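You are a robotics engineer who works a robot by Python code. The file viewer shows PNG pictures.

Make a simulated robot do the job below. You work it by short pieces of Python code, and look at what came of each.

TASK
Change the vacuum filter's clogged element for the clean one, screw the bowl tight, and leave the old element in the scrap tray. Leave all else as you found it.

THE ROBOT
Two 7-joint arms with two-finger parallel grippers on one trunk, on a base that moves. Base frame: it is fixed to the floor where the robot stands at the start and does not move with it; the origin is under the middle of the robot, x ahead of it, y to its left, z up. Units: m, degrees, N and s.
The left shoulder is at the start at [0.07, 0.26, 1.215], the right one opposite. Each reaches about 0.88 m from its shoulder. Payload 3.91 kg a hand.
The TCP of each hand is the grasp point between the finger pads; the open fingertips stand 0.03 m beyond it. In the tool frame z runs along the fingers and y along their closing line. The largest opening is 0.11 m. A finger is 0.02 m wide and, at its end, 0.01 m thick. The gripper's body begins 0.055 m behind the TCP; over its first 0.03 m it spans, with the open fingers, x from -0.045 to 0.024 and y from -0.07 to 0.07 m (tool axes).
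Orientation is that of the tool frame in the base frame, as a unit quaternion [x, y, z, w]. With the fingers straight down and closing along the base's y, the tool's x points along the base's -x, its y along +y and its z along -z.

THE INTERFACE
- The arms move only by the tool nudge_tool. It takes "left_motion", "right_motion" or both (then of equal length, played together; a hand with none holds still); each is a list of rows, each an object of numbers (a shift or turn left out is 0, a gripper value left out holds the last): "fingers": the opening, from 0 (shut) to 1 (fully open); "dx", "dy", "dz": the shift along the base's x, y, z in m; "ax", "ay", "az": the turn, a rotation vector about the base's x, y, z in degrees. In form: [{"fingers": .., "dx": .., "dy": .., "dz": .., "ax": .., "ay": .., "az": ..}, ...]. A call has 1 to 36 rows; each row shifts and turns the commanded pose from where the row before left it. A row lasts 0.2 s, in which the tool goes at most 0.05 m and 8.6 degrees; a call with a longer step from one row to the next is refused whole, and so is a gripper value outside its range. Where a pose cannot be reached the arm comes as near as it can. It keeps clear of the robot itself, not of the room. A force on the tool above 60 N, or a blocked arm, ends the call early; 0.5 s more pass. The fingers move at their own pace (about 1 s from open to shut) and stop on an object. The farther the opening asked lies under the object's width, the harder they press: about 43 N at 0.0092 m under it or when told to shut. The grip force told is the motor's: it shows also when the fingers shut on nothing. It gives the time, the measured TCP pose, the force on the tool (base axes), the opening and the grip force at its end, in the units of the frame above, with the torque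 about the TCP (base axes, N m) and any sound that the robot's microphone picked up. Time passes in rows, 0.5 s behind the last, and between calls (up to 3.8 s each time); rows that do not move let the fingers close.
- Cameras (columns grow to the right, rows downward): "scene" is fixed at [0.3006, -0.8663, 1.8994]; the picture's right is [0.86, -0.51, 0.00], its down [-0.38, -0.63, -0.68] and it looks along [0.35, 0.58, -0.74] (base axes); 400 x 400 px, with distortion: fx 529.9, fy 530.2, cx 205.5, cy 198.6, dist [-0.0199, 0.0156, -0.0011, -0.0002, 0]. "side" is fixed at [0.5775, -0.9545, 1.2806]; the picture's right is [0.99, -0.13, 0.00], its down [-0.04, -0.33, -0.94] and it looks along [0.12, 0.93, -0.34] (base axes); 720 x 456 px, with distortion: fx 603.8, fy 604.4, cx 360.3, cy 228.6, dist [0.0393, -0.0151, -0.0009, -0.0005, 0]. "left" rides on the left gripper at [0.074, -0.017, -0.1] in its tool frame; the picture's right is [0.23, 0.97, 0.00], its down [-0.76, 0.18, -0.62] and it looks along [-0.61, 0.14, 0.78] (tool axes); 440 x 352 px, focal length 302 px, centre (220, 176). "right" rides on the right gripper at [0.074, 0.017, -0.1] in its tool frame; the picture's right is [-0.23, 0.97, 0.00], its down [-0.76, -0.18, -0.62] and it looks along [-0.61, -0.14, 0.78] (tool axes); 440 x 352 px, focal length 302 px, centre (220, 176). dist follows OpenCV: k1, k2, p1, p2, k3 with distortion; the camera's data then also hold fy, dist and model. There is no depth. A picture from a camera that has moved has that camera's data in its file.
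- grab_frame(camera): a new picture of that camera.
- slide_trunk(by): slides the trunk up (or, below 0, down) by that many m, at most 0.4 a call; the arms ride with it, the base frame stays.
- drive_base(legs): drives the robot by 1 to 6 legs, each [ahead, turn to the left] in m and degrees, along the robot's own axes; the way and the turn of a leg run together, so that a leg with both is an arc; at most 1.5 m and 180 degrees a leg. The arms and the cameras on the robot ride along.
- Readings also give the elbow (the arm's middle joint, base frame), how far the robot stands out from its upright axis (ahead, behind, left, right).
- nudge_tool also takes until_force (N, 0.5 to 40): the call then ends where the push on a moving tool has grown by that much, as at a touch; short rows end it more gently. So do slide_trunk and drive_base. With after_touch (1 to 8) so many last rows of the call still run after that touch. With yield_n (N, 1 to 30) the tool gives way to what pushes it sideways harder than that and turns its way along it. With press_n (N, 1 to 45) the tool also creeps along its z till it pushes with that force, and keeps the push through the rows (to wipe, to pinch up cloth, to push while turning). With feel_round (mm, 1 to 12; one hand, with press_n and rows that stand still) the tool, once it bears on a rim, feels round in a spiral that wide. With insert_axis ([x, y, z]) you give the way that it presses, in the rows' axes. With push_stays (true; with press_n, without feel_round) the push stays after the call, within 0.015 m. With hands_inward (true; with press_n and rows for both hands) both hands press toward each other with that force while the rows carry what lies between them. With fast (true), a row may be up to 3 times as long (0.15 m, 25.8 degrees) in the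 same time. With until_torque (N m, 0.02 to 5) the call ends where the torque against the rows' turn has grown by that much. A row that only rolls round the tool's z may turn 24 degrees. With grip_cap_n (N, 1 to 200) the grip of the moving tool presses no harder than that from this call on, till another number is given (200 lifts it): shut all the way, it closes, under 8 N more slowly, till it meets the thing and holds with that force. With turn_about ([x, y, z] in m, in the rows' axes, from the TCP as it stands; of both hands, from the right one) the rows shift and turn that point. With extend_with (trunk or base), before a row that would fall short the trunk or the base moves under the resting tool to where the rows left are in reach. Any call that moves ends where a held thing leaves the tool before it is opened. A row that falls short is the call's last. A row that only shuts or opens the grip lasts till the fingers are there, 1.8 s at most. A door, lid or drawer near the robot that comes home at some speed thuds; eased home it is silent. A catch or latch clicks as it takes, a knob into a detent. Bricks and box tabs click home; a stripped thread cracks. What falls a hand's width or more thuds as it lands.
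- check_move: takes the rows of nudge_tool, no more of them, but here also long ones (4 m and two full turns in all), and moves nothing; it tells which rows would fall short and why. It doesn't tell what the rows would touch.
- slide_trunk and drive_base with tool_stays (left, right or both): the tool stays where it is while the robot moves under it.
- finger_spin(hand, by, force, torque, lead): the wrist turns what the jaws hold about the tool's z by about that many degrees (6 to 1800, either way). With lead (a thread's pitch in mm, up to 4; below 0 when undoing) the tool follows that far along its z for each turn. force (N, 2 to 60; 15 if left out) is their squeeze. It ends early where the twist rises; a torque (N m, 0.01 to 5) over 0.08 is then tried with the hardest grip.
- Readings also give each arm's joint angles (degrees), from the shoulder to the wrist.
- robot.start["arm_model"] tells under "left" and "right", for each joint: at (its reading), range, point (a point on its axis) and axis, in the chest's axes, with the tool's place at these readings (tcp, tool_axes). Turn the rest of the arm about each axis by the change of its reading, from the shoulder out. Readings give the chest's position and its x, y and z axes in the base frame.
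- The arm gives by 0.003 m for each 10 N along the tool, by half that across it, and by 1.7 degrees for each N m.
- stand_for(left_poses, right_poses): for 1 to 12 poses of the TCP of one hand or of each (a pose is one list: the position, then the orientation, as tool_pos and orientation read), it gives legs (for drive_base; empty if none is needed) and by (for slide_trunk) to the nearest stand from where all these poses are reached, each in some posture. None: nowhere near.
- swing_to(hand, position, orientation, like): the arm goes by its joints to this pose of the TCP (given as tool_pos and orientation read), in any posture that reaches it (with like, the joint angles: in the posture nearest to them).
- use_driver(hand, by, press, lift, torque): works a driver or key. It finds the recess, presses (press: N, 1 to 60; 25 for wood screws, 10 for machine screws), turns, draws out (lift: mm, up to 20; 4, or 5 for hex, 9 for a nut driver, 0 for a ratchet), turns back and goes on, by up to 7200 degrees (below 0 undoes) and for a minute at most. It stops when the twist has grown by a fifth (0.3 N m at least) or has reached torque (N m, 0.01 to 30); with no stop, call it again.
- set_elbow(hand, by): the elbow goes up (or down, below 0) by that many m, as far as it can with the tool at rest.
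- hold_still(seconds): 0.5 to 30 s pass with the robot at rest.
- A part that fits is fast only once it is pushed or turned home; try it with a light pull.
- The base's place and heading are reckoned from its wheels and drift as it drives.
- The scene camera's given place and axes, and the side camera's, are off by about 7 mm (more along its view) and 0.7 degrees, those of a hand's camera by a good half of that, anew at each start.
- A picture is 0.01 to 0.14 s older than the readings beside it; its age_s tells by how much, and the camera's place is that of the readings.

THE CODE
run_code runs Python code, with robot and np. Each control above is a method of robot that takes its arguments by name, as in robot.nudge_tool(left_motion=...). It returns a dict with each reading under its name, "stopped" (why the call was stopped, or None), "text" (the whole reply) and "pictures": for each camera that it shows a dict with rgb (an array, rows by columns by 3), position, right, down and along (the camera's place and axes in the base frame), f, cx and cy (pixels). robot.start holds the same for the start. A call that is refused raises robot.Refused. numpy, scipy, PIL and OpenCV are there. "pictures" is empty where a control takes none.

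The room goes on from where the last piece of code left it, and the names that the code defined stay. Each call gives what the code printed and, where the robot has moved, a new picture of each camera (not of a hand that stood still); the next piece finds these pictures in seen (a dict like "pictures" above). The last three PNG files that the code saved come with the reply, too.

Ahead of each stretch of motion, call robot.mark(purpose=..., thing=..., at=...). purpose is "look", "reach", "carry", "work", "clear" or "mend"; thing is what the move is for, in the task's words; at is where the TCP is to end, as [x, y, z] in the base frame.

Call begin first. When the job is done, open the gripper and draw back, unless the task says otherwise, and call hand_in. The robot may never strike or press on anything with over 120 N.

Request:
begin()

```text
The code runs in /workdir/runs/start0.
time_s: 0.0
left_tool_pos: [0.5423, 0.06, 1.1778]
left_orientation: [0.0, 1.0, 0.0, 0.0]
left_wrist_force: [0.4, 0.0, -0.2]
left_moment: [0.03, -0.02, -0.01]
left_width: 0.1101
left_finger_force: 0.1
left_joint angles: [126.0, 2.8, -108.0, 77.2, -83.6, 38.4, 160.7]
left_elbow: [0.3829, 0.2506, 1.4298]
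right_tool_pos: [0.4658, -0.4283, 1.1788]
right_orientation: [0.0, 1.0, -0.001, 0.0]
right_wrist_force: [-0.1, 0.4, 0.0]
right_moment: [-0.02, -0.02, 0.01]
right_width: 0.11
right_finger_force: 0.0
right_joint angles: [-22.1, 145.0, 17.6, 105.5, -57.6, 42.7, 138.5]
right_elbow: [0.2173, -0.4687, 1.4964]
trunk travel left (down, up): [-0.725, 0.215]
robot x, y, heading: [-0.0013, -0.0016, 0.2]
stands out: [0.594, 0.284, 0.327, 0.55]
chest position: [0.0001, 0.0001, 1.215]
chest axes: [[1.0, 0.0, -0.0002], [0.0, 1.0, 0.0002], [0.0002, -0.0002, 1.0]]
at 0 s; pictures: scene, right, left, side
```

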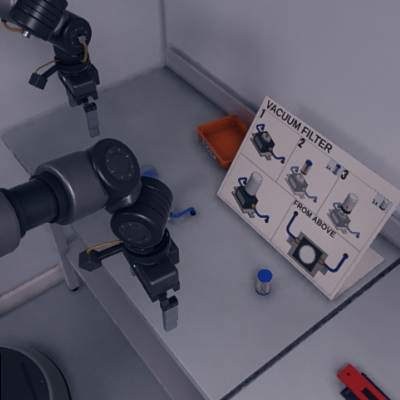

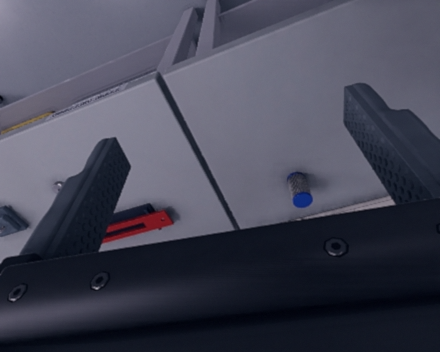

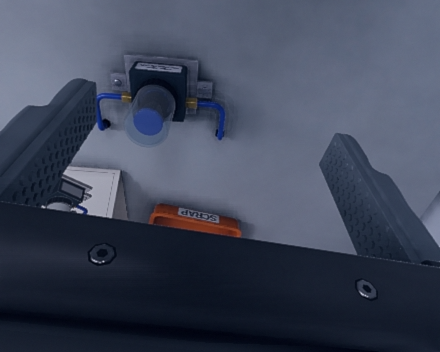

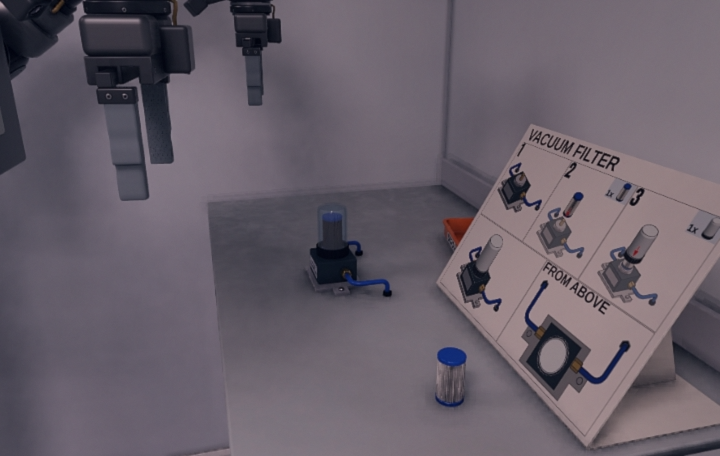

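```python
import numpy as np, cv2
from PIL import Image
print(robot.start.keys())
P=robot.start['pictures']
for k,v in P.items():
    print(k,{a:b for a,b in v.items() if a!='rgb'})
def crop(img,box,s,name,g=1.0):
    a=np.asarray(img).astype(float)/255
    a=(np.clip(a*g,0,1)**0.8*255).astype(np.uint8)
    im=Image.fromarray(a).crop(box); im=im.resize((im.width*s,im.height*s),Image.BICUBIC); im.save(name)
crop(P['side']['rgb'],(430,110,720,456),3,'a.png',1.3)
crop(P['side']['rgb'],(290,190,410,310),8,'b.png',1.7)
crop(P['left']['rgb'],(80,40,260,240),5,'c.png',1.3)
print(robot.start['arm_model'])
```

```text
dict_keys(['stopped', 'text', 'time_s', 'left_tool_pos', 'left_orientation', 'left_wrist_force', 'left_moment', 'left_width', 'left_finger_force', 'left_joint angles', 'left_elbow', 'right_tool_pos', 'right_orientation', 'right_wrist_force', 'right_moment', 'right_width', 'right_finger_force', 'right_joint angles', 'right_elbow', 'trunk travel left (down, up)', 'robot x, y, heading', 'stands out', 'chest position', 'chest axes', 'pictures', 'arm_model'])
scene {'position': array([ 0.3006, -0.8663,  1.8994]), 'right': array([ 0.8573, -0.5148,  0.    ]), 'down': array([-0.3786, -0.6306, -0.6775]), 'along': array([ 0.3487,  0.5808, -0.7356]), 'f': 529.9, 'cx': 205.5, 'cy': 198.6, 'fy': 530.2, 'dist': array([-0.0199,  0.0156, -0.0011, -0.0002,  0.    ]), 'model': 'radial', 'age_s': 0.112}
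right {'position': array([ 0.3922, -0.4112,  1.2788]), 'right': array([2.277e-01, 9.737e-01, 7.000e-04]), 'down': array([ 0.7614, -0.1785,  0.6233]), 'along': array([ 0.607 , -0.1414, -0.7821]), 'f': 302.4, 'cx': 220.0, 'cy': 176.0, 'age_s': 0.03}
left {'position': array([0.4699, 0.0435, 1.2782]), 'right': array([-2.283e-01,  9.737e-01, -3.000e-04]), 'down': array([0.7616, 0.1787, 0.6229]), 'along': array([ 0.6065,  0.1419, -0.7823]), 'f': 302.4, 'cx': 220.0, 'cy': 176.0, 'age_s': 0.036}
side {'position': array([ 0.5775, -0.9545,  1.2806]), 'right': array([ 0.9913, -0.1315,  0.    ]), 'down': array([-0.0443, -0.3339, -0.9416]), 'along': array([ 0.1238,  0.9334, -0.3368]), 'f': 603.8, 'cx': 360.3, 'cy': 228.6, 'fy': 604.4, 'dist': array([ 0.0393, -0.0151, -0.0009, -0.0005,  0.    ]), 'model': 'radial', 'age_s': 0.092}
{'left': {'at': [125.98, 2.81, -107.96, 77.2, -83.65, 38.43, 160.75], 'range': [[-66.0, 170.0], [-23.0, 147.0], [-147.0, 147.0], [2.0, 144.0], [-84.0, 84.0], [-115.0, 115.0], [-172.0, 172.0]], 'point': [[0.0698, 0.188, 0.0001], [0.0698, 0.2603, 0.0], [0.1615, 0.2659, 0.0667], [0.3824, 0.2495, 0.2153], [0.4964, 0.045, 0.2145], [0.5419, 0.0609, 0.1537], [0.5419, 0.0609, 0.0987]], 'axis': [[0.0, -1.0, 0.0002], [-0.5877, 0.0001, 0.8091], [-0.8081, -0.0492, -0.5869], [0.5468, 0.3079, -0.7786], [-0.7395, -0.2584, -0.6215], [-0.3297, 0.9441, -0.0003], [-0.0001, 0.0002, 1.0]], 'slides': [False, False, False, False, False, False, False], 'tcp': [0.5419, 0.0608, -0.0363], 'tool_axes': [[-1.0, 0.0001, -0.0001], [0.0001, 1.0, -0.0002], [0.0001, -0.0002, -1.0]]}, 'right': {'at': [-22.1, 144.99, 17.56, 105.5, -57.57, 42.7, 138.53], 'range': [[-66.0, 170.0], [-23.0, 147.0], [-147.0, 147.0], [2.0, 144.0], [-84.0, 84.0], [-115.0, 115.0], [-172.0, 172.0]], 'point': [[0.0698,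 -0.1876, 0.0001], [0.0698, -0.26, 0.0001], [0.1048, -0.3251, 0.0863], [0.2158, -0.4693, 0.2812], [0.4258, -0.3936, 0.2108], [0.4652, -0.4284, 0.1538], [0.4653, -0.4284, 0.0988]], 'axis': [[0.0, -1.0, 0.0002], [-0.9266, 0.0001, 0.3761], [0.3081, -0.5736, 0.759], [-0.0738, 0.781, 0.6202], [0.5504, -0.4867, 0.6784], [0.6624, 0.7492, 0.0001], [0.0002, -0.0001, -1.0]], 'slides': [False, False, False, False, False, False, False], 'tcp': [0.4653, -0.4285, -0.0362], 'tool_axes': [[-1.0, 0.0002, -0.0002], [0.0002, 1.0, -0.0001], [0.0002, -0.0001, -1.0]]}}
at 0 s; pictures: a.png, b.png, c.png
```

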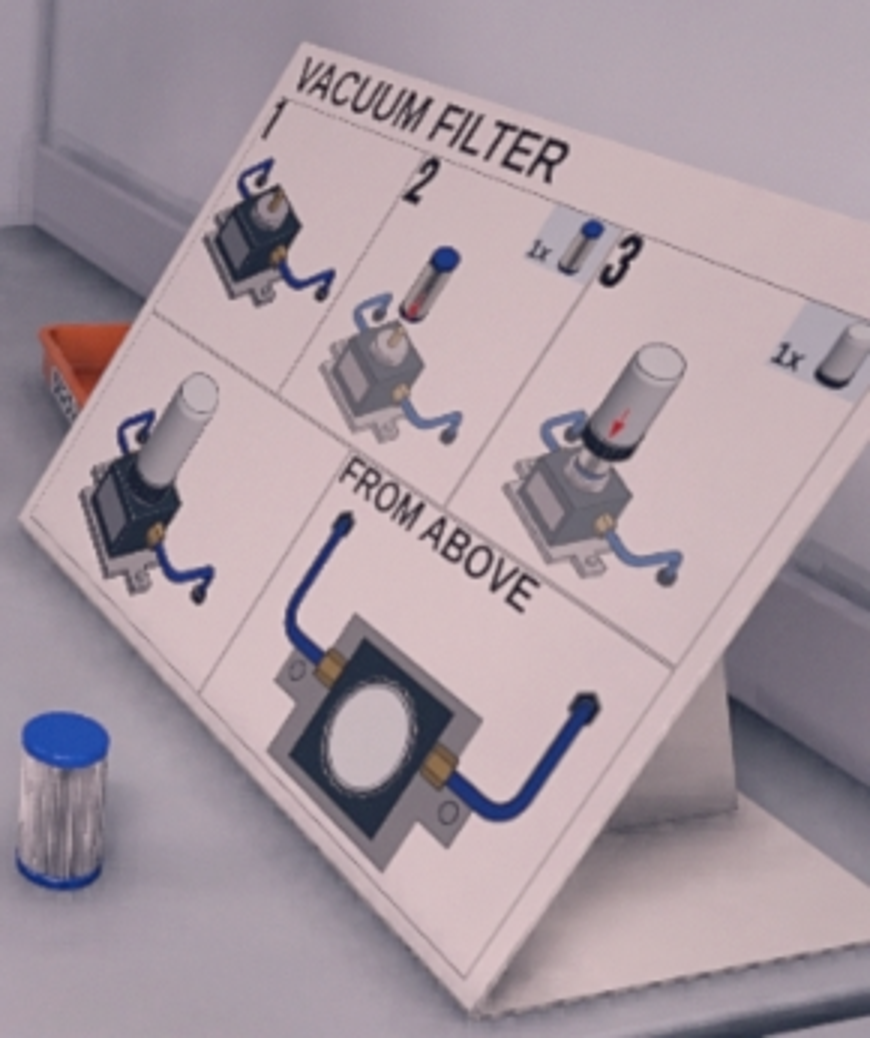

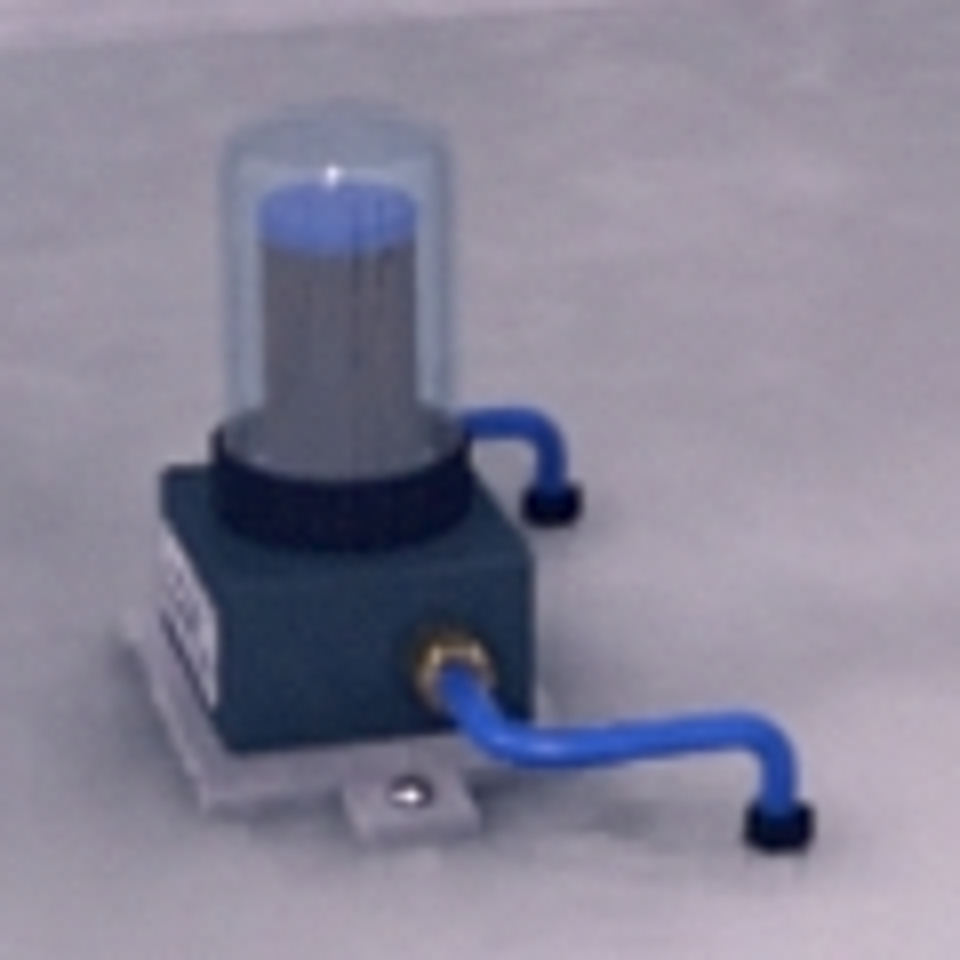

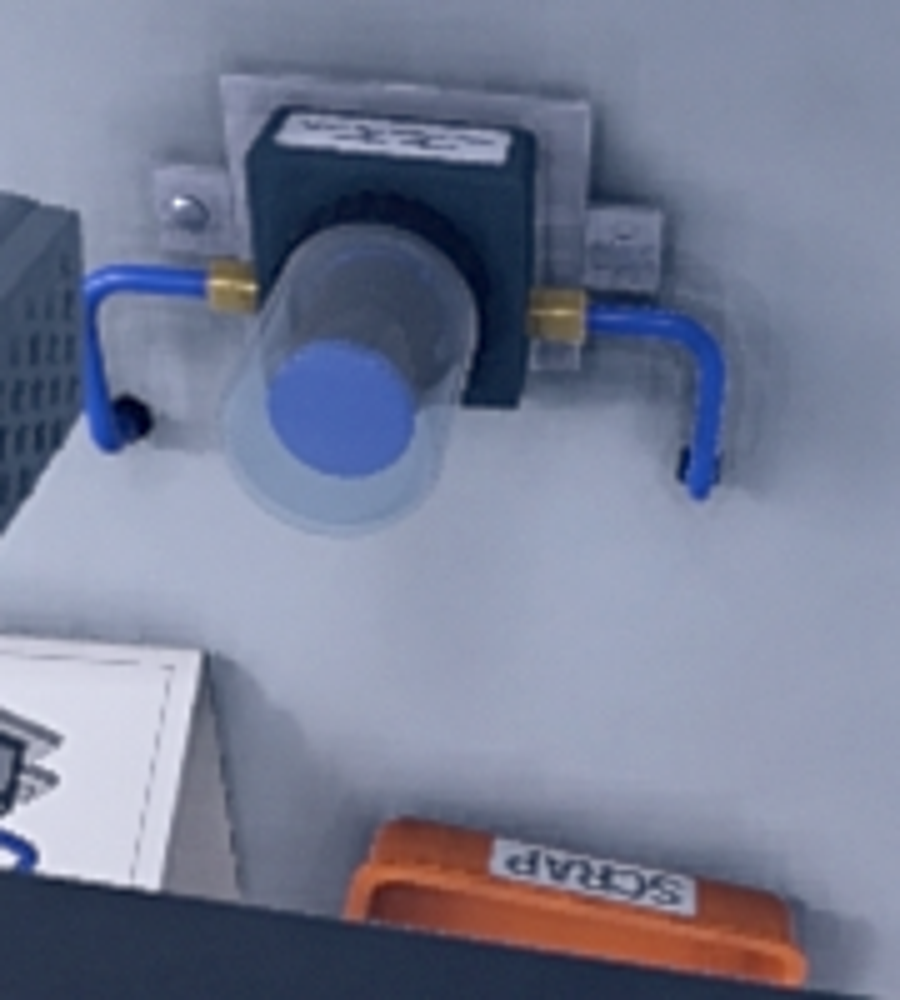

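```python
def avg(cam,n=8):
    fr=[robot.grab_frame(camera=cam) for i in range(n)]
    ps=[f['pictures'][cam] for f in fr]
    d=dict(ps[-1]); d['rgb']=np.mean([p['rgb'].astype(float) for p in ps],0)
    return d
A={c:avg(c) for c in ['scene','side','left','right']}
def ray(c,u,v):
    K=np.array([[c['f'],0,c['cx']],[0,c.get('fy',c['f']),c['cy']],[0,0,1.]])
    d=np.array(c.get('dist',np.zeros(5)),float)
    x,y=cv2.undistortPoints(np.array([[[u,v]]],float),K,d)[0,0]
    r=x*np.array(c['right'])+y*np.array(c['down'])+np.array(c['along'])
    return np.array(c['position']),r/np.linalg.norm(r)
def proj(c,p):
    K=np.array([[c['f'],0,c['cx']],[0,c.get('fy',c['f']),c['cy']],[0,0,1.]])
    d=np.array(c.get('dist',np.zeros(5)),float)
    R=np.array([c['right'],c['down'],c['along']])
    q=(np.atleast_2d(p)-c['position'])@R.T
    return cv2.projectPoints(q.astype(float),np.zeros(3),np.zeros(3),K,d)[0][:,0]
def tri(*obs):
    M=np.zeros((3,3));b=np.zeros(3);rs=[]
    for c,u,v in obs:
        o,r=ray(c,u,v);rs.append((o,r));N=np.eye(3)-np.outer(r,r);M+=N;b+=N@o
    p=np.linalg.solve(M,b)
    return p.round(4),[round(float(np.linalg.norm(np.cross(p-o,r))),4) for o,r in rs]
def onz(c,u,v,z):
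    o,r=ray(c,u,v);return (o+r*(z-o[2])/r[2]).round(4)
crop(A['scene']['rgb'],(130,90,400,330),4,'a.png',1.4)
crop(A['left']['rgb'],(110,45,220,155),9,'b.png',1.5)
crop(A['right']['rgb'],(260,150,340,230),10,'c.png',1.5)
```

```text
at 0 s; pictures: a.png, b.png, c.png
```

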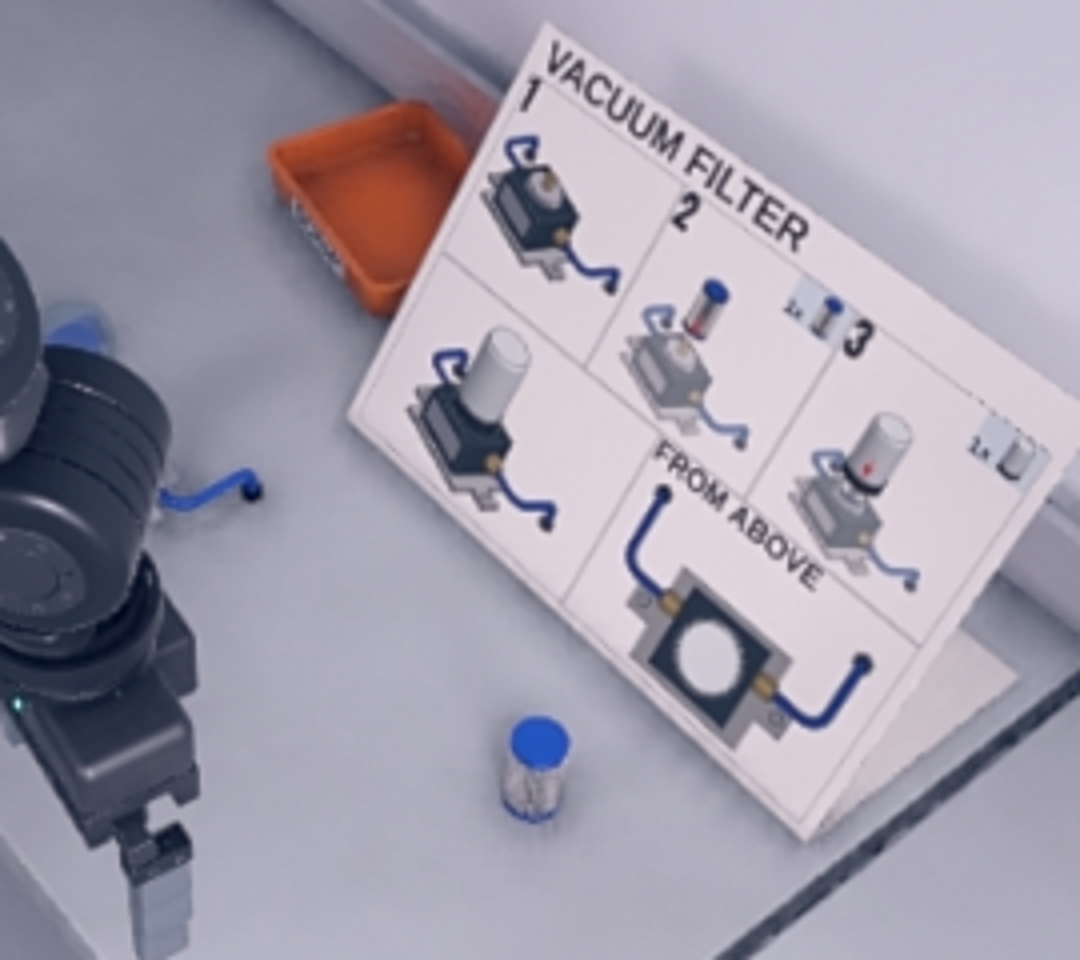

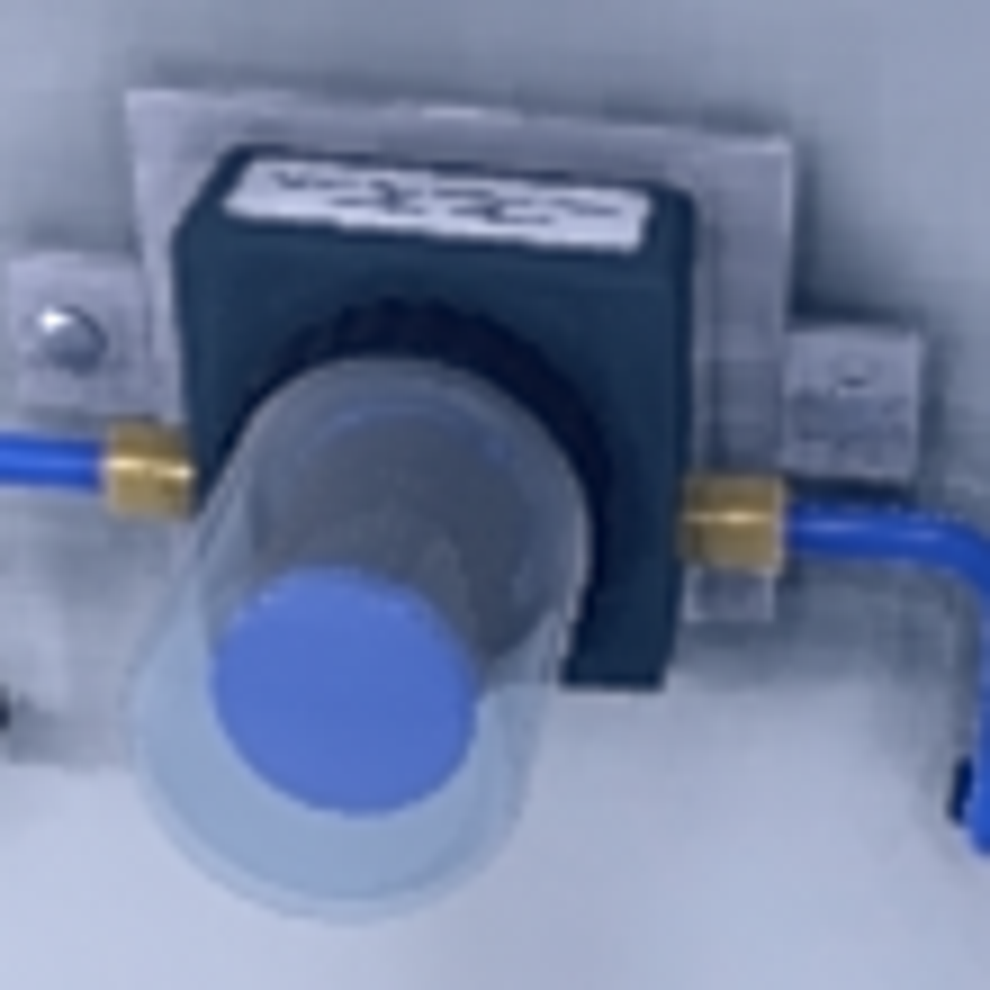

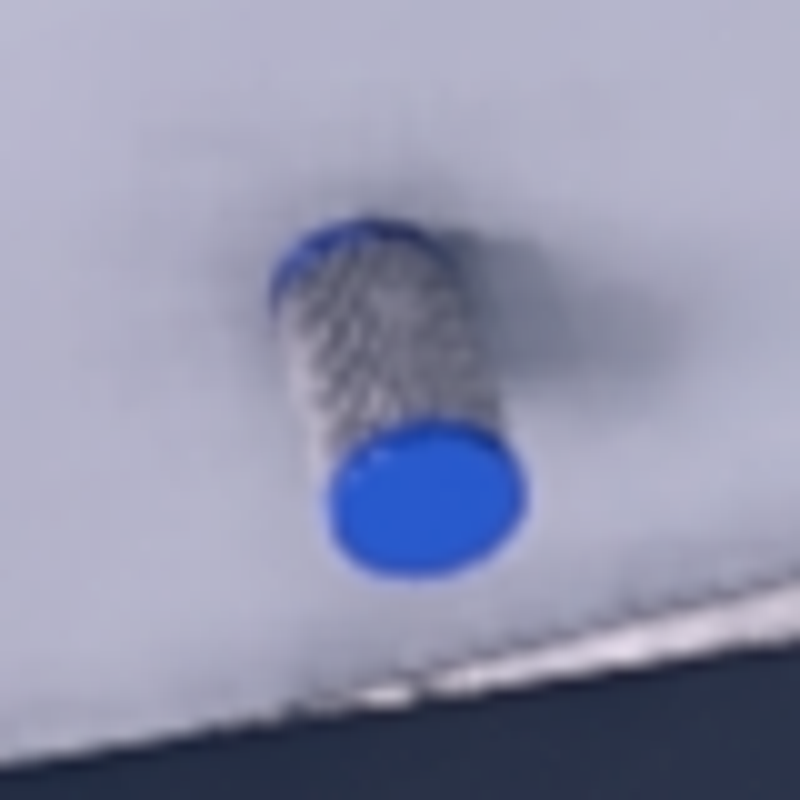

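```python
def blob(c,box,thr=0.5):
    a=c['rgb'][box[1]:box[3],box[0]:box[2]].astype(float)
    m=(a[...,2]-a[...,0])/(a.sum(2)/3+10)
    return m
# pixel conv: crop px X -> u = x0 + X/s - 0.5
def cp(x0,y0,s,X,Y): return (x0+X/s-0.5,y0+Y/s-0.5)
S,Sc,L,R=A['side'],A['scene'],A['left'],A['right']
print('clean top',tri((S,*cp(430,110,3,66,736)),(Sc,*cp(130,90,4,540,742)),(R,*cp(260,150,10,428,503))))
print('clean top s+r',tri((S,*cp(430,110,3,66,736)),(R,*cp(260,150,10,428,503))))
print('clean bot',tri((S,*cp(430,110,3,60,866)),(Sc,*cp(130,90,4,532,796)),(R,*cp(260,150,10,365,298))))
print('old top',tri((S,*cp(290,190,8,338,213)),(L,*cp(110,45,9,345,692))))
print('old top3',tri((S,*cp(290,190,8,338,213)),(L,*cp(110,45,9,345,692)),(Sc,*cp(130,90,4,77,345))))
print('bowl top',tri((S,*cp(290,190,8,337,150)),(L,*cp(110,45,9,330,735))))
print('hose foot R',tri((S,*cp(290,190,8,779,826)),(L,*cp(80,40,5,130,417)),(Sc,*cp(130,90,4,251,490))))
print('hose foot L',tri((S,*cp(290,190,8,552,503)),(L,*cp(80,40,5,700,465))))
print('screw',tri((S,*cp(290,190,8,410,793)),(L,*cp(80,40,5,187,212))))
print('plate corner',tri((S,*cp(290,190,8,205,797)),(L,*cp(110,45,9,127,93))))
print('board corner',tri((S,*cp(430,110,3,20,520)),(L,*cp(80,40,5,205,652)),(Sc,*cp(130,90,4,349,415))))
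print('board corner near',tri((S,*cp(430,110,3,475,1014)),(Sc,*cp(130,90,4,806,840))))
print('board top far',tri((S,*cp(430,110,3,303,43)),(Sc,*cp(130,90,4,546,22))))
print('tray corner',tri((S,*cp(430,110,3,40,328)),(Sc,*cp(130,90,4,270,152)),(L,*cp(80,40,5,805,965))))
crop(S['rgb'],(290,190,410,310),8,'a.png',1.9)
crop(S['rgb'],(420,335,490,415),10,'b.png',1.5)
crop(S['rgb'],(480,150,680,320),5,'c.png',1.3)
```

```text
clean top (array([ 0.7658, -0.3529,  0.9027]), [0.0019, 0.0034, 0.0021])
clean top s+r (array([ 0.7654, -0.3552,  0.9026]), [0.0007, 0.0007])
clean bot (array([ 0.7673, -0.3522,  0.844 ]), [0.0035, 0.0043, 0.0028])
old top (array([ 6.559e-01, -1.000e-04,  9.605e-01]), [0.0001, 0.0001])
old top3 (array([0.657 , 0.003 , 0.9639]), [0.0043, 0.0039, 0.0073])
bowl top (array([6.554e-01, 4.000e-04, 9.738e-01]), [0.0008, 0.0008])
hose foot R (array([ 0.737 , -0.0754,  0.8563]), [0.0054, 0.004, 0.0079])
hose foot L (array([0.7134, 0.0996, 0.8523]), [0.0005, 0.0005])
screw (array([ 0.6635, -0.0627,  0.8563]), [0.0002, 0.0002])
plate corner (array([ 0.6228, -0.0551,  0.8547]), [0.0006, 0.0006])
board corner (array([ 0.8264, -0.0503,  0.8562]), [0.0045, 0.0037, 0.0074])
board corner near (array([ 0.8925, -0.4498,  0.8345]), [0.0009, 0.0009])
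board top far (array([ 0.9791, -0.0232,  1.111 ]), [0.0016, 0.0016])
tray corner (array([0.9027, 0.1876, 0.8852]), [0.0044, 0.0048, 0.0017])
at 0 s; pictures: a.png, b.png, c.png
```

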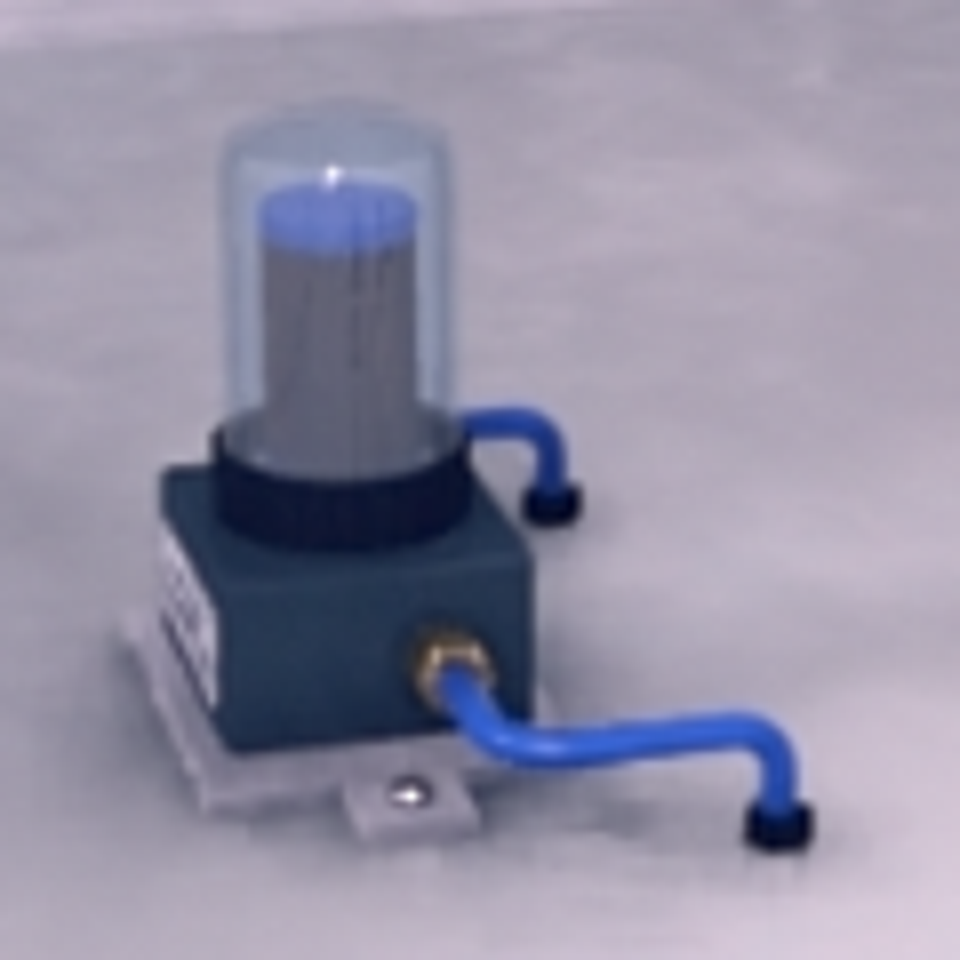

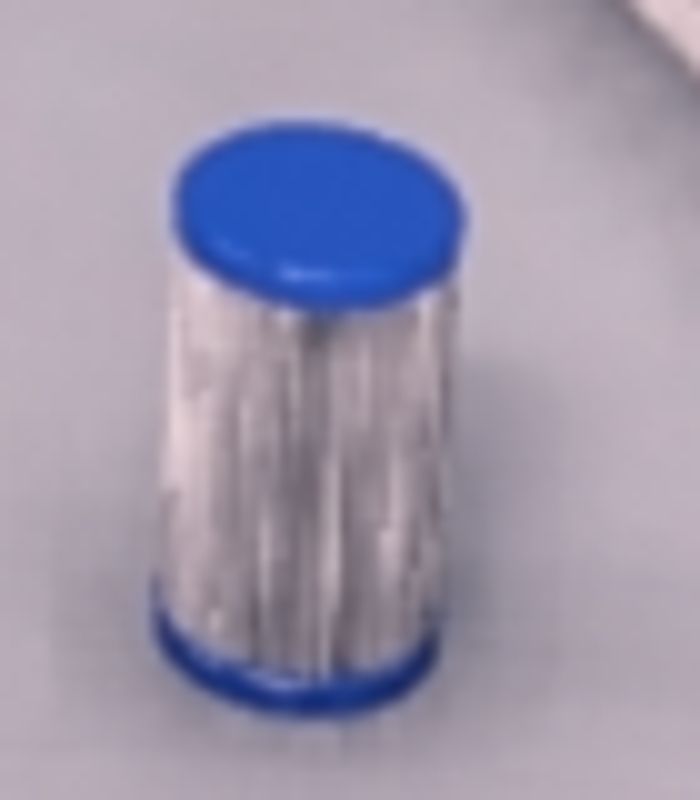

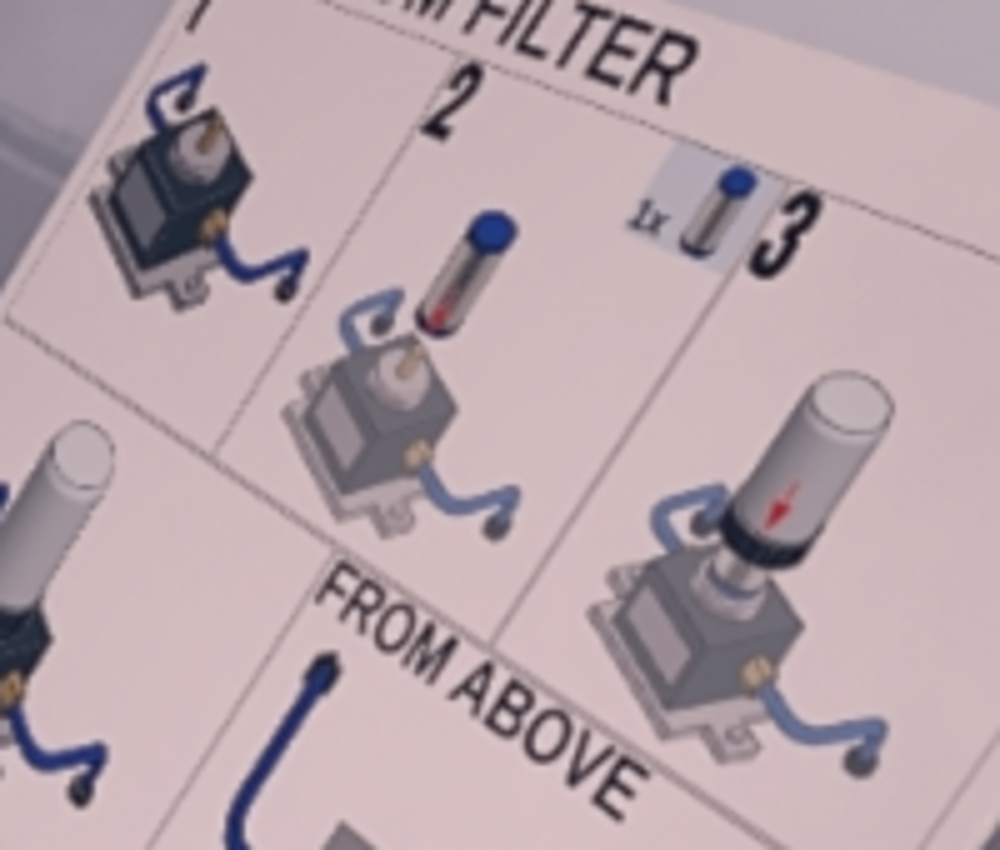

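```python
zt=0.847
print('table edge',onz(S,209,203,zt),onz(S,230,450,zt),onz(Sc,2,135,zt),onz(Sc,210,398,zt),onz(R,160,76,zt),onz(R,350,2,zt))
print('back',onz(S,441,186,zt),onz(Sc,165,67,zt))
for z in (0.88,0.885):
    print('tray scene',[onz(Sc,*cp(130,90,4,*p),z) for p in [(268,152),(420,98),(378,296)]])
    print('tray left',[onz(L,*cp(80,40,5,*p),z) for p in [(355,870),(808,955)]])
print('tray floor',[onz(Sc,*cp(130,90,4,*p),0.85) for p in [(410,137),(310,178)]])
# heights along the filter's axis from side camera
ax=np.array([0.656,0.0])
for z in np.arange(0.88,0.99,0.01):
    uv=proj(S,[ax[0],ax[1],z])[0]; uf=proj(S,[ax[0]-0.002,ax[1]-0.028,z])[0]
    print(round(z,3),((uv+0.5-[290,190])*8).round(),((uf+0.5-[290,190])*8).round())
crop(Sc['rgb'],(0,100,250,400),4,'a.png',1.8)
crop(R['rgb'],(0,0,440,260),2,'b.png',1.5)
crop(L['rgb'],(0,0,440,260),2,'c.png',1.2)
```

```text
table edge [0.3994 0.4763 0.847 ] [ 0.5106 -0.4187  0.847 ] [0.4038 0.5085 0.847 ] [ 0.5268 -0.5071  0.847 ] [ 0.5277 -0.5316  0.847 ] [ 0.4932 -0.2674  0.847 ]
back [0.9931 0.5512 0.847 ] [1.0002 0.5745 0.847 ]
tray scene [array([0.9092, 0.1995, 0.88  ]), array([1.0415, 0.1949, 0.88  ]), array([0.8964, 0.0259, 0.88  ])]
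tray left [array([0.8955, 0.0098, 0.88  ]), array([0.9024, 0.1873, 0.88  ])]
tray scene [array([0.9062, 0.1943, 0.885 ]), array([1.0378, 0.1897, 0.885 ]), array([0.8934, 0.0215, 0.885 ])]
tray left [array([0.8901, 0.0102, 0.885 ]), array([0.897 , 0.1855, 0.885 ])]
tray floor [array([1.0304, 0.1898, 0.85  ]), array([0.9389, 0.1881, 0.85  ])]
0.88 [344. 570.] [346. 622.]
0.89 [343. 526.] [345. 577.]
0.9 [342. 483.] [345. 533.]
0.91 [342. 439.] [344. 488.]
0.92 [341. 395.] [343. 443.]
0.93 [340. 350.] [342. 397.]
0.94 [339. 306.] [342. 352.]
0.95 [339. 261.] [341. 306.]
0.96 [338. 215.] [340. 259.]
0.97 [337. 170.] [339. 213.]
0.98 [336. 124.] [339. 166.]
at 0 s; pictures: a.png, b.png, c.png
```

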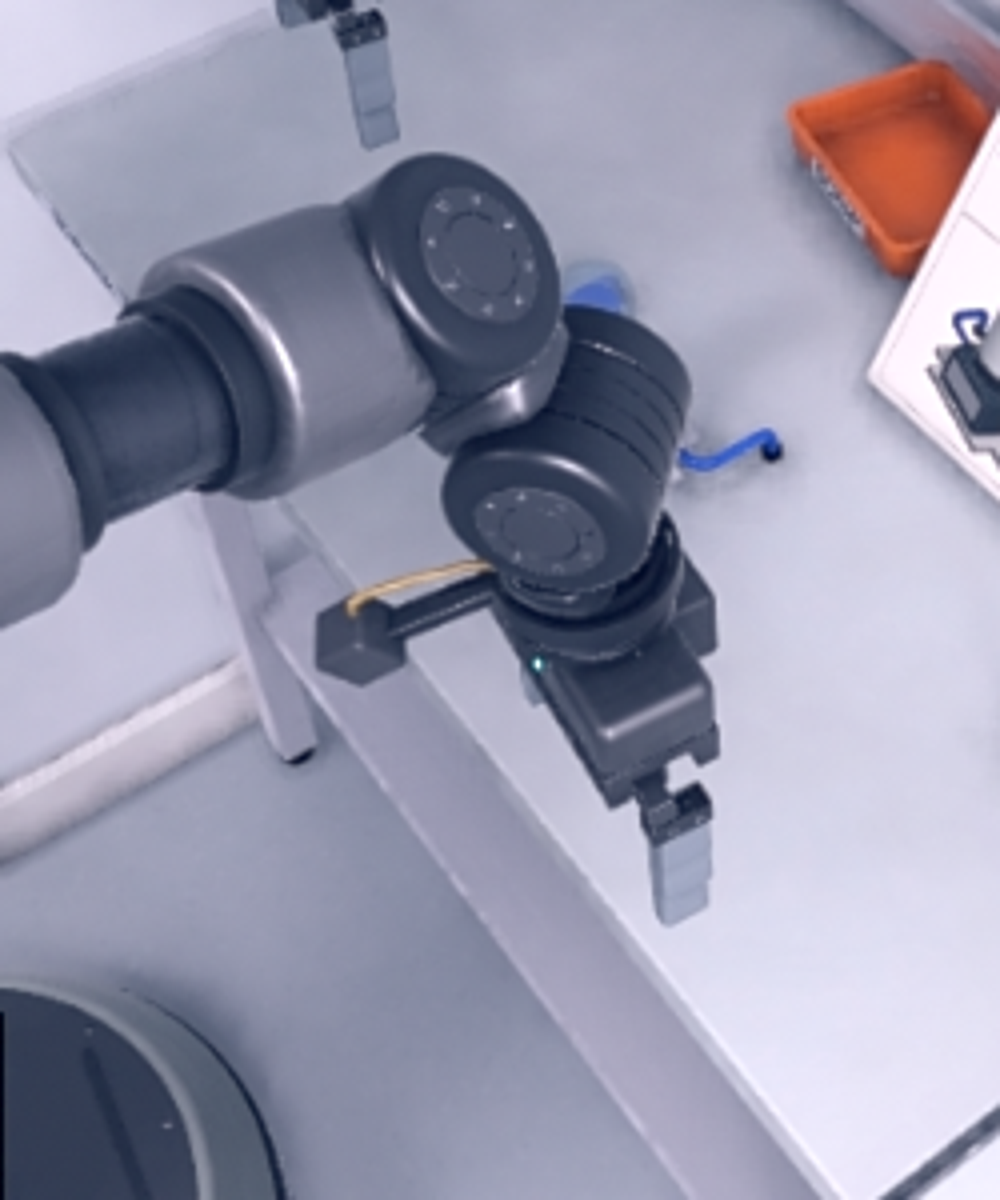

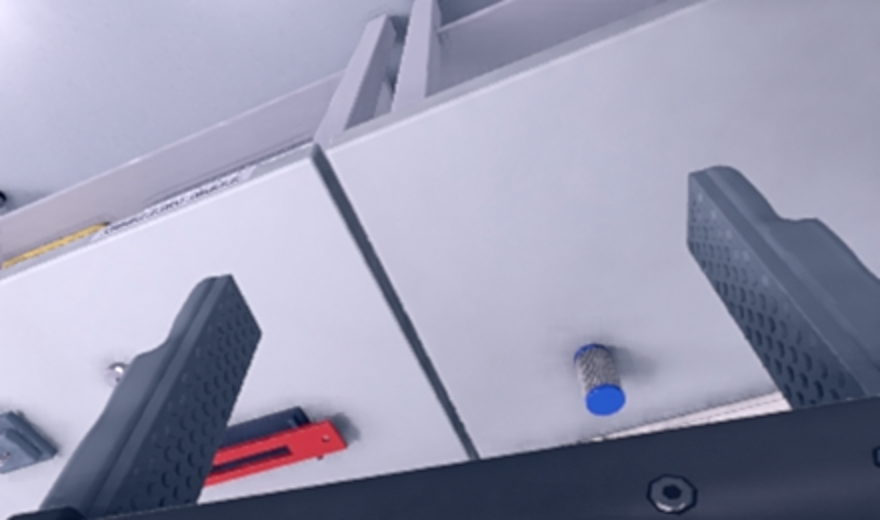

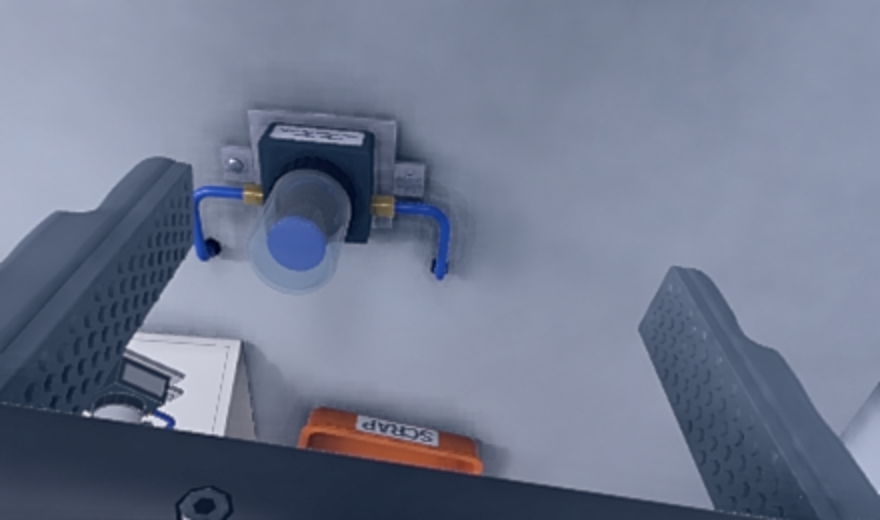

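```python
from scipy.spatial.transform import Rotation as Ro
from scipy.optimize import least_squares
print('leg foot',onz(Sc,75,289,0.0))
for z in (0.15,0.2,0.25,0.3):
    print('shelf',z,onz(Sc,67,254,z),onz(Sc,120,325,z),onz(Sc,166,398,z))
for z in (0.2,0.25,0.3):
    print('base',z,onz(Sc,40,353,z),onz(Sc,65,385,z))
AM=robot.start['arm_model']
def fk(h,q):
    m=AM[h];T=np.eye(4);pts=[]
    for i in range(7):
        a=np.array(m['axis'][i]);a=a/np.linalg.norm(a);p=np.array(m['point'][i])
        pts.append(T[:3,:3]@p+T[:3,3])
        Rm=Ro.from_rotvec(a*np.radians(q[i]-m['at'][i])).as_matrix()
        Ti=np.eye(4);Ti[:3,:3]=Rm;Ti[:3,3]=p-Rm@p;T=T@Ti
    return T[:3,:3]@np.array(m['tcp'])+T[:3,3],T[:3,:3]@np.array(m['tool_axes']).T,np.array(pts)
R0=Ro.from_quat([0,1,0,0])
def ori(yaw=0,tilt=0):  # tilt>0: fingers point ahead
    return Ro.from_euler('z',yaw,degrees=True)*Ro.from_euler('y',-tilt,degrees=True)*R0
def ik(h,p,o,st,q0):
    x,y,hd,cz=st;Rb=Ro.from_euler('z',hd,degrees=True)
    pl=Rb.inv().apply(np.array(p)-[x,y,cz]);ol=Rb.inv()*o
    lo,hi=np.array(AM[h]['range']).T
    def f(q):
        t,Rm,_=fk(h,q)
        return np.r_[(t-pl)*1000,(Ro.from_matrix(Rm)*ol.inv()).as_rotvec()*300,(q-q0)*0.01]
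    r=least_squares(f,np.clip(q0,lo+3.1,hi-3.1),bounds=(lo+3,hi-3))
    t,Rm,pts=fk(h,r.x)
    return r.x,np.linalg.norm(r.fun[:6]),Rb.apply(pts)+[x,y,cz]
qR=np.array(AM['right']['at']);qL=np.array(AM['left']['at'])
for tilt in (0,20,30):
    print(tilt,robot.stand_for(left_poses=[[0.656,0,0.95,0,1,0,0],[0.656,0,1.06,0,1,0,0]],right_poses=[[0.656,0,0.945,*ori(30,tilt).as_quat()],[0.94,0.11,0.895,*ori(25,tilt).as_quat()],[0.766,-0.354,0.89,*ori(0,0).as_quat()]])['text'])
```

```text
leg foot [0.4622 0.4723 0.    ]
shelf 0.15 [0.4841 0.5425 0.15  ] [0.5338 0.1343 0.15  ] [ 0.5506 -0.1936  0.15  ]
shelf 0.2 [0.4789 0.5022 0.2   ] [0.5271 0.1057 0.2   ] [ 0.5434 -0.2128  0.2   ]
shelf 0.25 [0.4737 0.4619 0.25  ] [0.5205 0.0771 0.25  ] [ 0.5363 -0.2321  0.25  ]
shelf 0.3 [0.4684 0.4217 0.3   ] [0.5138 0.0485 0.3   ] [ 0.5292 -0.2513  0.3   ]
base 0.2 [0.2447 0.1487 0.2   ] [ 0.2776 -0.0032  0.2   ]
base 0.25 [0.2463 0.1189 0.25  ] [ 0.2783 -0.0286  0.25  ]
base 0.3 [0.248 0.089 0.3  ] [ 0.279 -0.054  0.3  ]
0 legs: None
by: None
20 legs: None
by: None
30 legs: [[0.0, -33.7], [0.2704, 0.0], [0.0, 63.7]]
by: 0.1
at 0 s; pictures: scene, side
```

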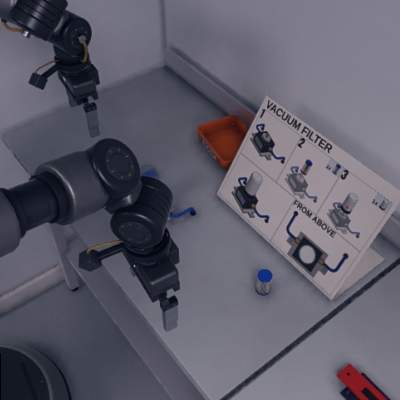

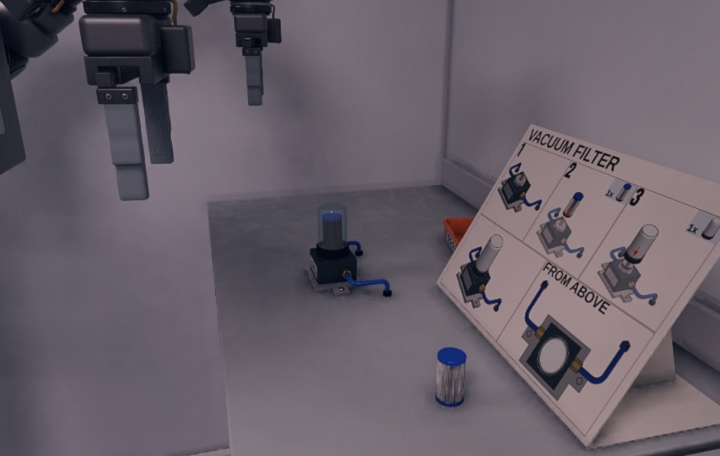

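```python
def arc(a,t):
    th=np.radians(t)
    return (a*np.sin(th)/th,a*(1-np.cos(th))/th) if abs(t)>1e-6 else (a,0)
np.set_printoptions(precision=3,suppress=True,linewidth=200)
def ev(st,tilt,yawR=25,yawT=25,yawL=0):
    out=[]
    for nm,h,p,o,q0 in [('bowl','left',[0.656,0,0.95],ori(yawL,0),qL),('bowlup','left',[0.656,0,1.06],ori(yawL,0),qL),('old','right',[0.656,0,0.945],ori(yawR,tilt),qR),('oldup','right',[0.656,0,1.0],ori(yawR,tilt),qR),('tray','right',[0.945,0.11,0.895],ori(yawT,tilt),qR),('trayup','right',[0.945,0.11,0.96],ori(yawT,tilt),qR),('clean','right',[0.766,-0.354,0.89],ori(0,0),qR),('new','right',[0.656,0,0.945],ori(yawR,0),qR)]:
        q,e,pts=ik(h,p,o,st,q0)
        print('  ',nm,q.round(0),'err',round(e,1),'elbow',pts[3],'wr',pts[5])
for a,t,cz,tilt in [(0.18,20,1.215,25),(0.18,25,1.215,25),(0.18,25,1.215,35),(0.18,30,1.215,20),(0.18,25,1.13,25)]:
    st=(*arc(a,t),t,cz);print(st,tilt);ev(st,tilt)
```

```text
(np.float64(0.17636679648918296), np.float64(0.03109822472216191), 20, 1.215) 25
   bowl [ 92. -20. -93.  73. -81.   3. 164.] err 46.2 elbow [0.531 0.269 1.228] wr [0.634 0.049 1.14 ]
   bowlup [112. -20. -96.  76. -76.  22. 169.] err 43.8 elbow [0.51  0.261 1.339] wr [0.633 0.046 1.25 ]
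   old [-63. 144.  44. 137. -44. -29. 169.] err 56.9 elbow [ 0.677 -0.281  1.34 ] wr [ 0.617 -0.088  1.126]
   oldup [-59. 144.  49. 136. -48. -20. 169.] err 59.6 elbow [ 0.667 -0.283  1.364] wr [ 0.628 -0.075  1.164]
   tray [-63. 144.  39. 100. -26.  -5. 145.] err 177.1 elbow [ 0.678 -0.283  1.338] wr [ 0.802 -0.083  1.144]
   trayup [-63. 144.  46.  98. -33.  -3. 144.] err 147.4 elbow [ 0.677 -0.281  1.341] wr [ 0.81  -0.067  1.176]
   clean [-51. 122.   9. 100. -41.  12. 143.] err 0.0 elbow [ 0.608 -0.427  1.32 ] wr [ 0.766 -0.354  1.08 ]
   new [-63. 144.  52. 127. -54.   5. 169.] err 59.6 elbow [ 0.677 -0.279  1.344] wr [ 0.67  -0.063  1.155]
(np.float64(0.17434254774886004), np.float64(0.03865081230749418), 25, 1.215) 25
   bowl [ 92. -20. -92.  77. -78.   1. 162.] err 79.5 elbow [0.507 0.306 1.224] wr [0.617 0.084 1.139]
   bowlup [112. -20. -95.  80. -71.  21. 169.] err 76.1 elbow [0.486 0.296 1.342] wr [0.616 0.079 1.25 ]
   old [-61. 144.  32. 140. -36. -36. 169.] err 48.6 elbow [ 0.697 -0.235  1.346] wr [ 0.613 -0.075  1.108]
   oldup [-48. 144.  29. 141. -35. -24. 169.] err 57.2 elbow [ 0.666 -0.251  1.405] wr [ 0.626 -0.076  1.164]
   tray [-63. 144.  35.  98. -26.  -5. 148.] err 133.4 elbow [ 0.701 -0.232  1.336] wr [ 0.822 -0.041  1.131]
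   trayup [-63. 144.  43.  95. -35.  -3. 147.] err 101.7 elbow [ 0.701 -0.229  1.339] wr [ 0.831 -0.022  1.165]
   clean [-40. 113.  -0. 101. -45.  10. 139.] err 0.0 elbow [ 0.603 -0.431  1.311] wr [ 0.766 -0.354  1.08 ]
   new [-63. 144.  47. 126. -53.   5. 169.] err 36.7 elbow [ 0.7   -0.228  1.341] wr [ 0.683 -0.026  1.138]
(np.float64(0.17434254774886004), np.float64(0.03865081230749418), 25, 1.215) 35
   bowl [ 92. -20. -92.  77. -78.   1. 162.] err 79.5 elbow [0.507 0.306 1.224] wr [0.617 0.084 1.139]
   bowlup [112. -20. -95.  80. -71.  21. 169.] err 76.1 elbow [0.486 0.296 1.342] wr [0.616 0.079 1.25 ]
   old [-63. 144.  32. 141. -35. -47. 169.] err 50.7 elbow [ 0.702 -0.233  1.335] wr [ 0.605 -0.077  1.097]
   oldup [-53. 144.  31. 141. -35. -36. 169.] err 64.1 elbow [ 0.678 -0.244  1.385] wr [ 0.621 -0.073  1.145]
   tray [-63. 144.  32. 100. -21. -14. 147.] err 125.3 elbow [ 0.702 -0.233  1.335] wr [ 0.811 -0.042  1.121]
   trayup [-63. 144.  40.  98. -29. -12. 147.] err 89.8 elbow [ 0.701 -0.23   1.338] wr [ 0.819 -0.021  1.152]
   clean [-40. 113.  -0. 101. -45.  10. 139.] err 0.0 elbow [ 0.603 -0.431  1.311] wr [ 0.766 -0.354  1.08 ]
   new [-63. 144.  47. 126. -53.   5. 169.] err 36.7 elbow [ 0.7   -0.228  1.341] wr [ 0.683 -0.026  1.138]
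(np.float64(0.17188733853924695), np.float64(0.046057073550726205), 30, 1.215) 20
   bowl [ 91. -20. -92.  80. -74.  -0. 160.] err 112.6 elbow [0.48  0.342 1.219] wr [0.597 0.118 1.137]
   bowlup [113. -20. -95.  83. -66.  20. 169.] err 108.2 elbow [0.458 0.329 1.345] wr [0.596 0.111 1.251]
   old [-54. 144.  19. 141. -29. -30. 169.] err 43.4 elbow [ 0.702 -0.195  1.376] wr [ 0.628 -0.06   1.115]
   oldup [-41. 144.  18. 141. -30. -17. 169.] err 53.1 elbow [ 0.667 -0.216  1.43 ] wr [ 0.643 -0.059  1.172]
   tray [-63. 144.  30.  94. -29.   0. 151.] err 97.5 elbow [ 0.721 -0.179  1.335] wr [ 0.846 -0.001  1.122]
   trayup [-63. 144.  39.  90. -39.   4. 149.] err 65.3 elbow [ 0.72  -0.176  1.338] wr [0.857 0.02  1.16 ]
   clean [-22. 111. -22. 102. -42.  10. 137.] err 0.0 elbow [ 0.605 -0.416  1.32 ] wr [ 0.766 -0.354  1.08 ]
   new [-63. 137.  46. 129. -56.   3. 169.] err 36.4 elbow [ 0.717 -0.221  1.328] wr [ 0.686 -0.018  1.131]
(np.float64(0.17434254774886004), np.float64(0.03865081230749418), 25, 1.13) 25
   bowl [108. -20. -95.  80. -72.  17. 168.] err 76.9 elbow [0.493 0.3   1.232] wr [0.616 0.081 1.14 ]
   bowlup [125. -20. -96.  77. -68.  34. 169.] err 74.3 elbow [0.452 0.281 1.325] wr [0.613 0.075 1.248]
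   old [-42. 144.  29. 141. -35. -18. 169.] err 60.8 elbow [ 0.644 -0.261  1.348] wr [ 0.63  -0.077  1.111]
   oldup [-30. 144.  28. 141. -36.  -6. 169.] err 64.6 elbow [ 0.599 -0.283  1.39 ] wr [ 0.629 -0.082  1.17 ]
   tray [-63. 144.  45.  94. -38.  -2. 147.] err 93.8 elbow [ 0.701 -0.228  1.256] wr [ 0.834 -0.017  1.092]
   trayup [-63. 144.  55.  90. -49.   1. 144.] err 75.1 elbow [ 0.699 -0.226  1.26 ] wr [ 0.839 -0.002  1.138]
   clean [-22. 118.  -8. 105. -53.  17. 139.] err 0.0 elbow [ 0.574 -0.433  1.279] wr [ 0.766 -0.354  1.08 ]
   new [-63. 141.  68. 124. -74.  17. 169.] err 35.9 elbow [ 0.695 -0.243  1.262] wr [ 0.69  -0.008  1.136]
at 0 s; pictures: none, as the robot has not moved
```

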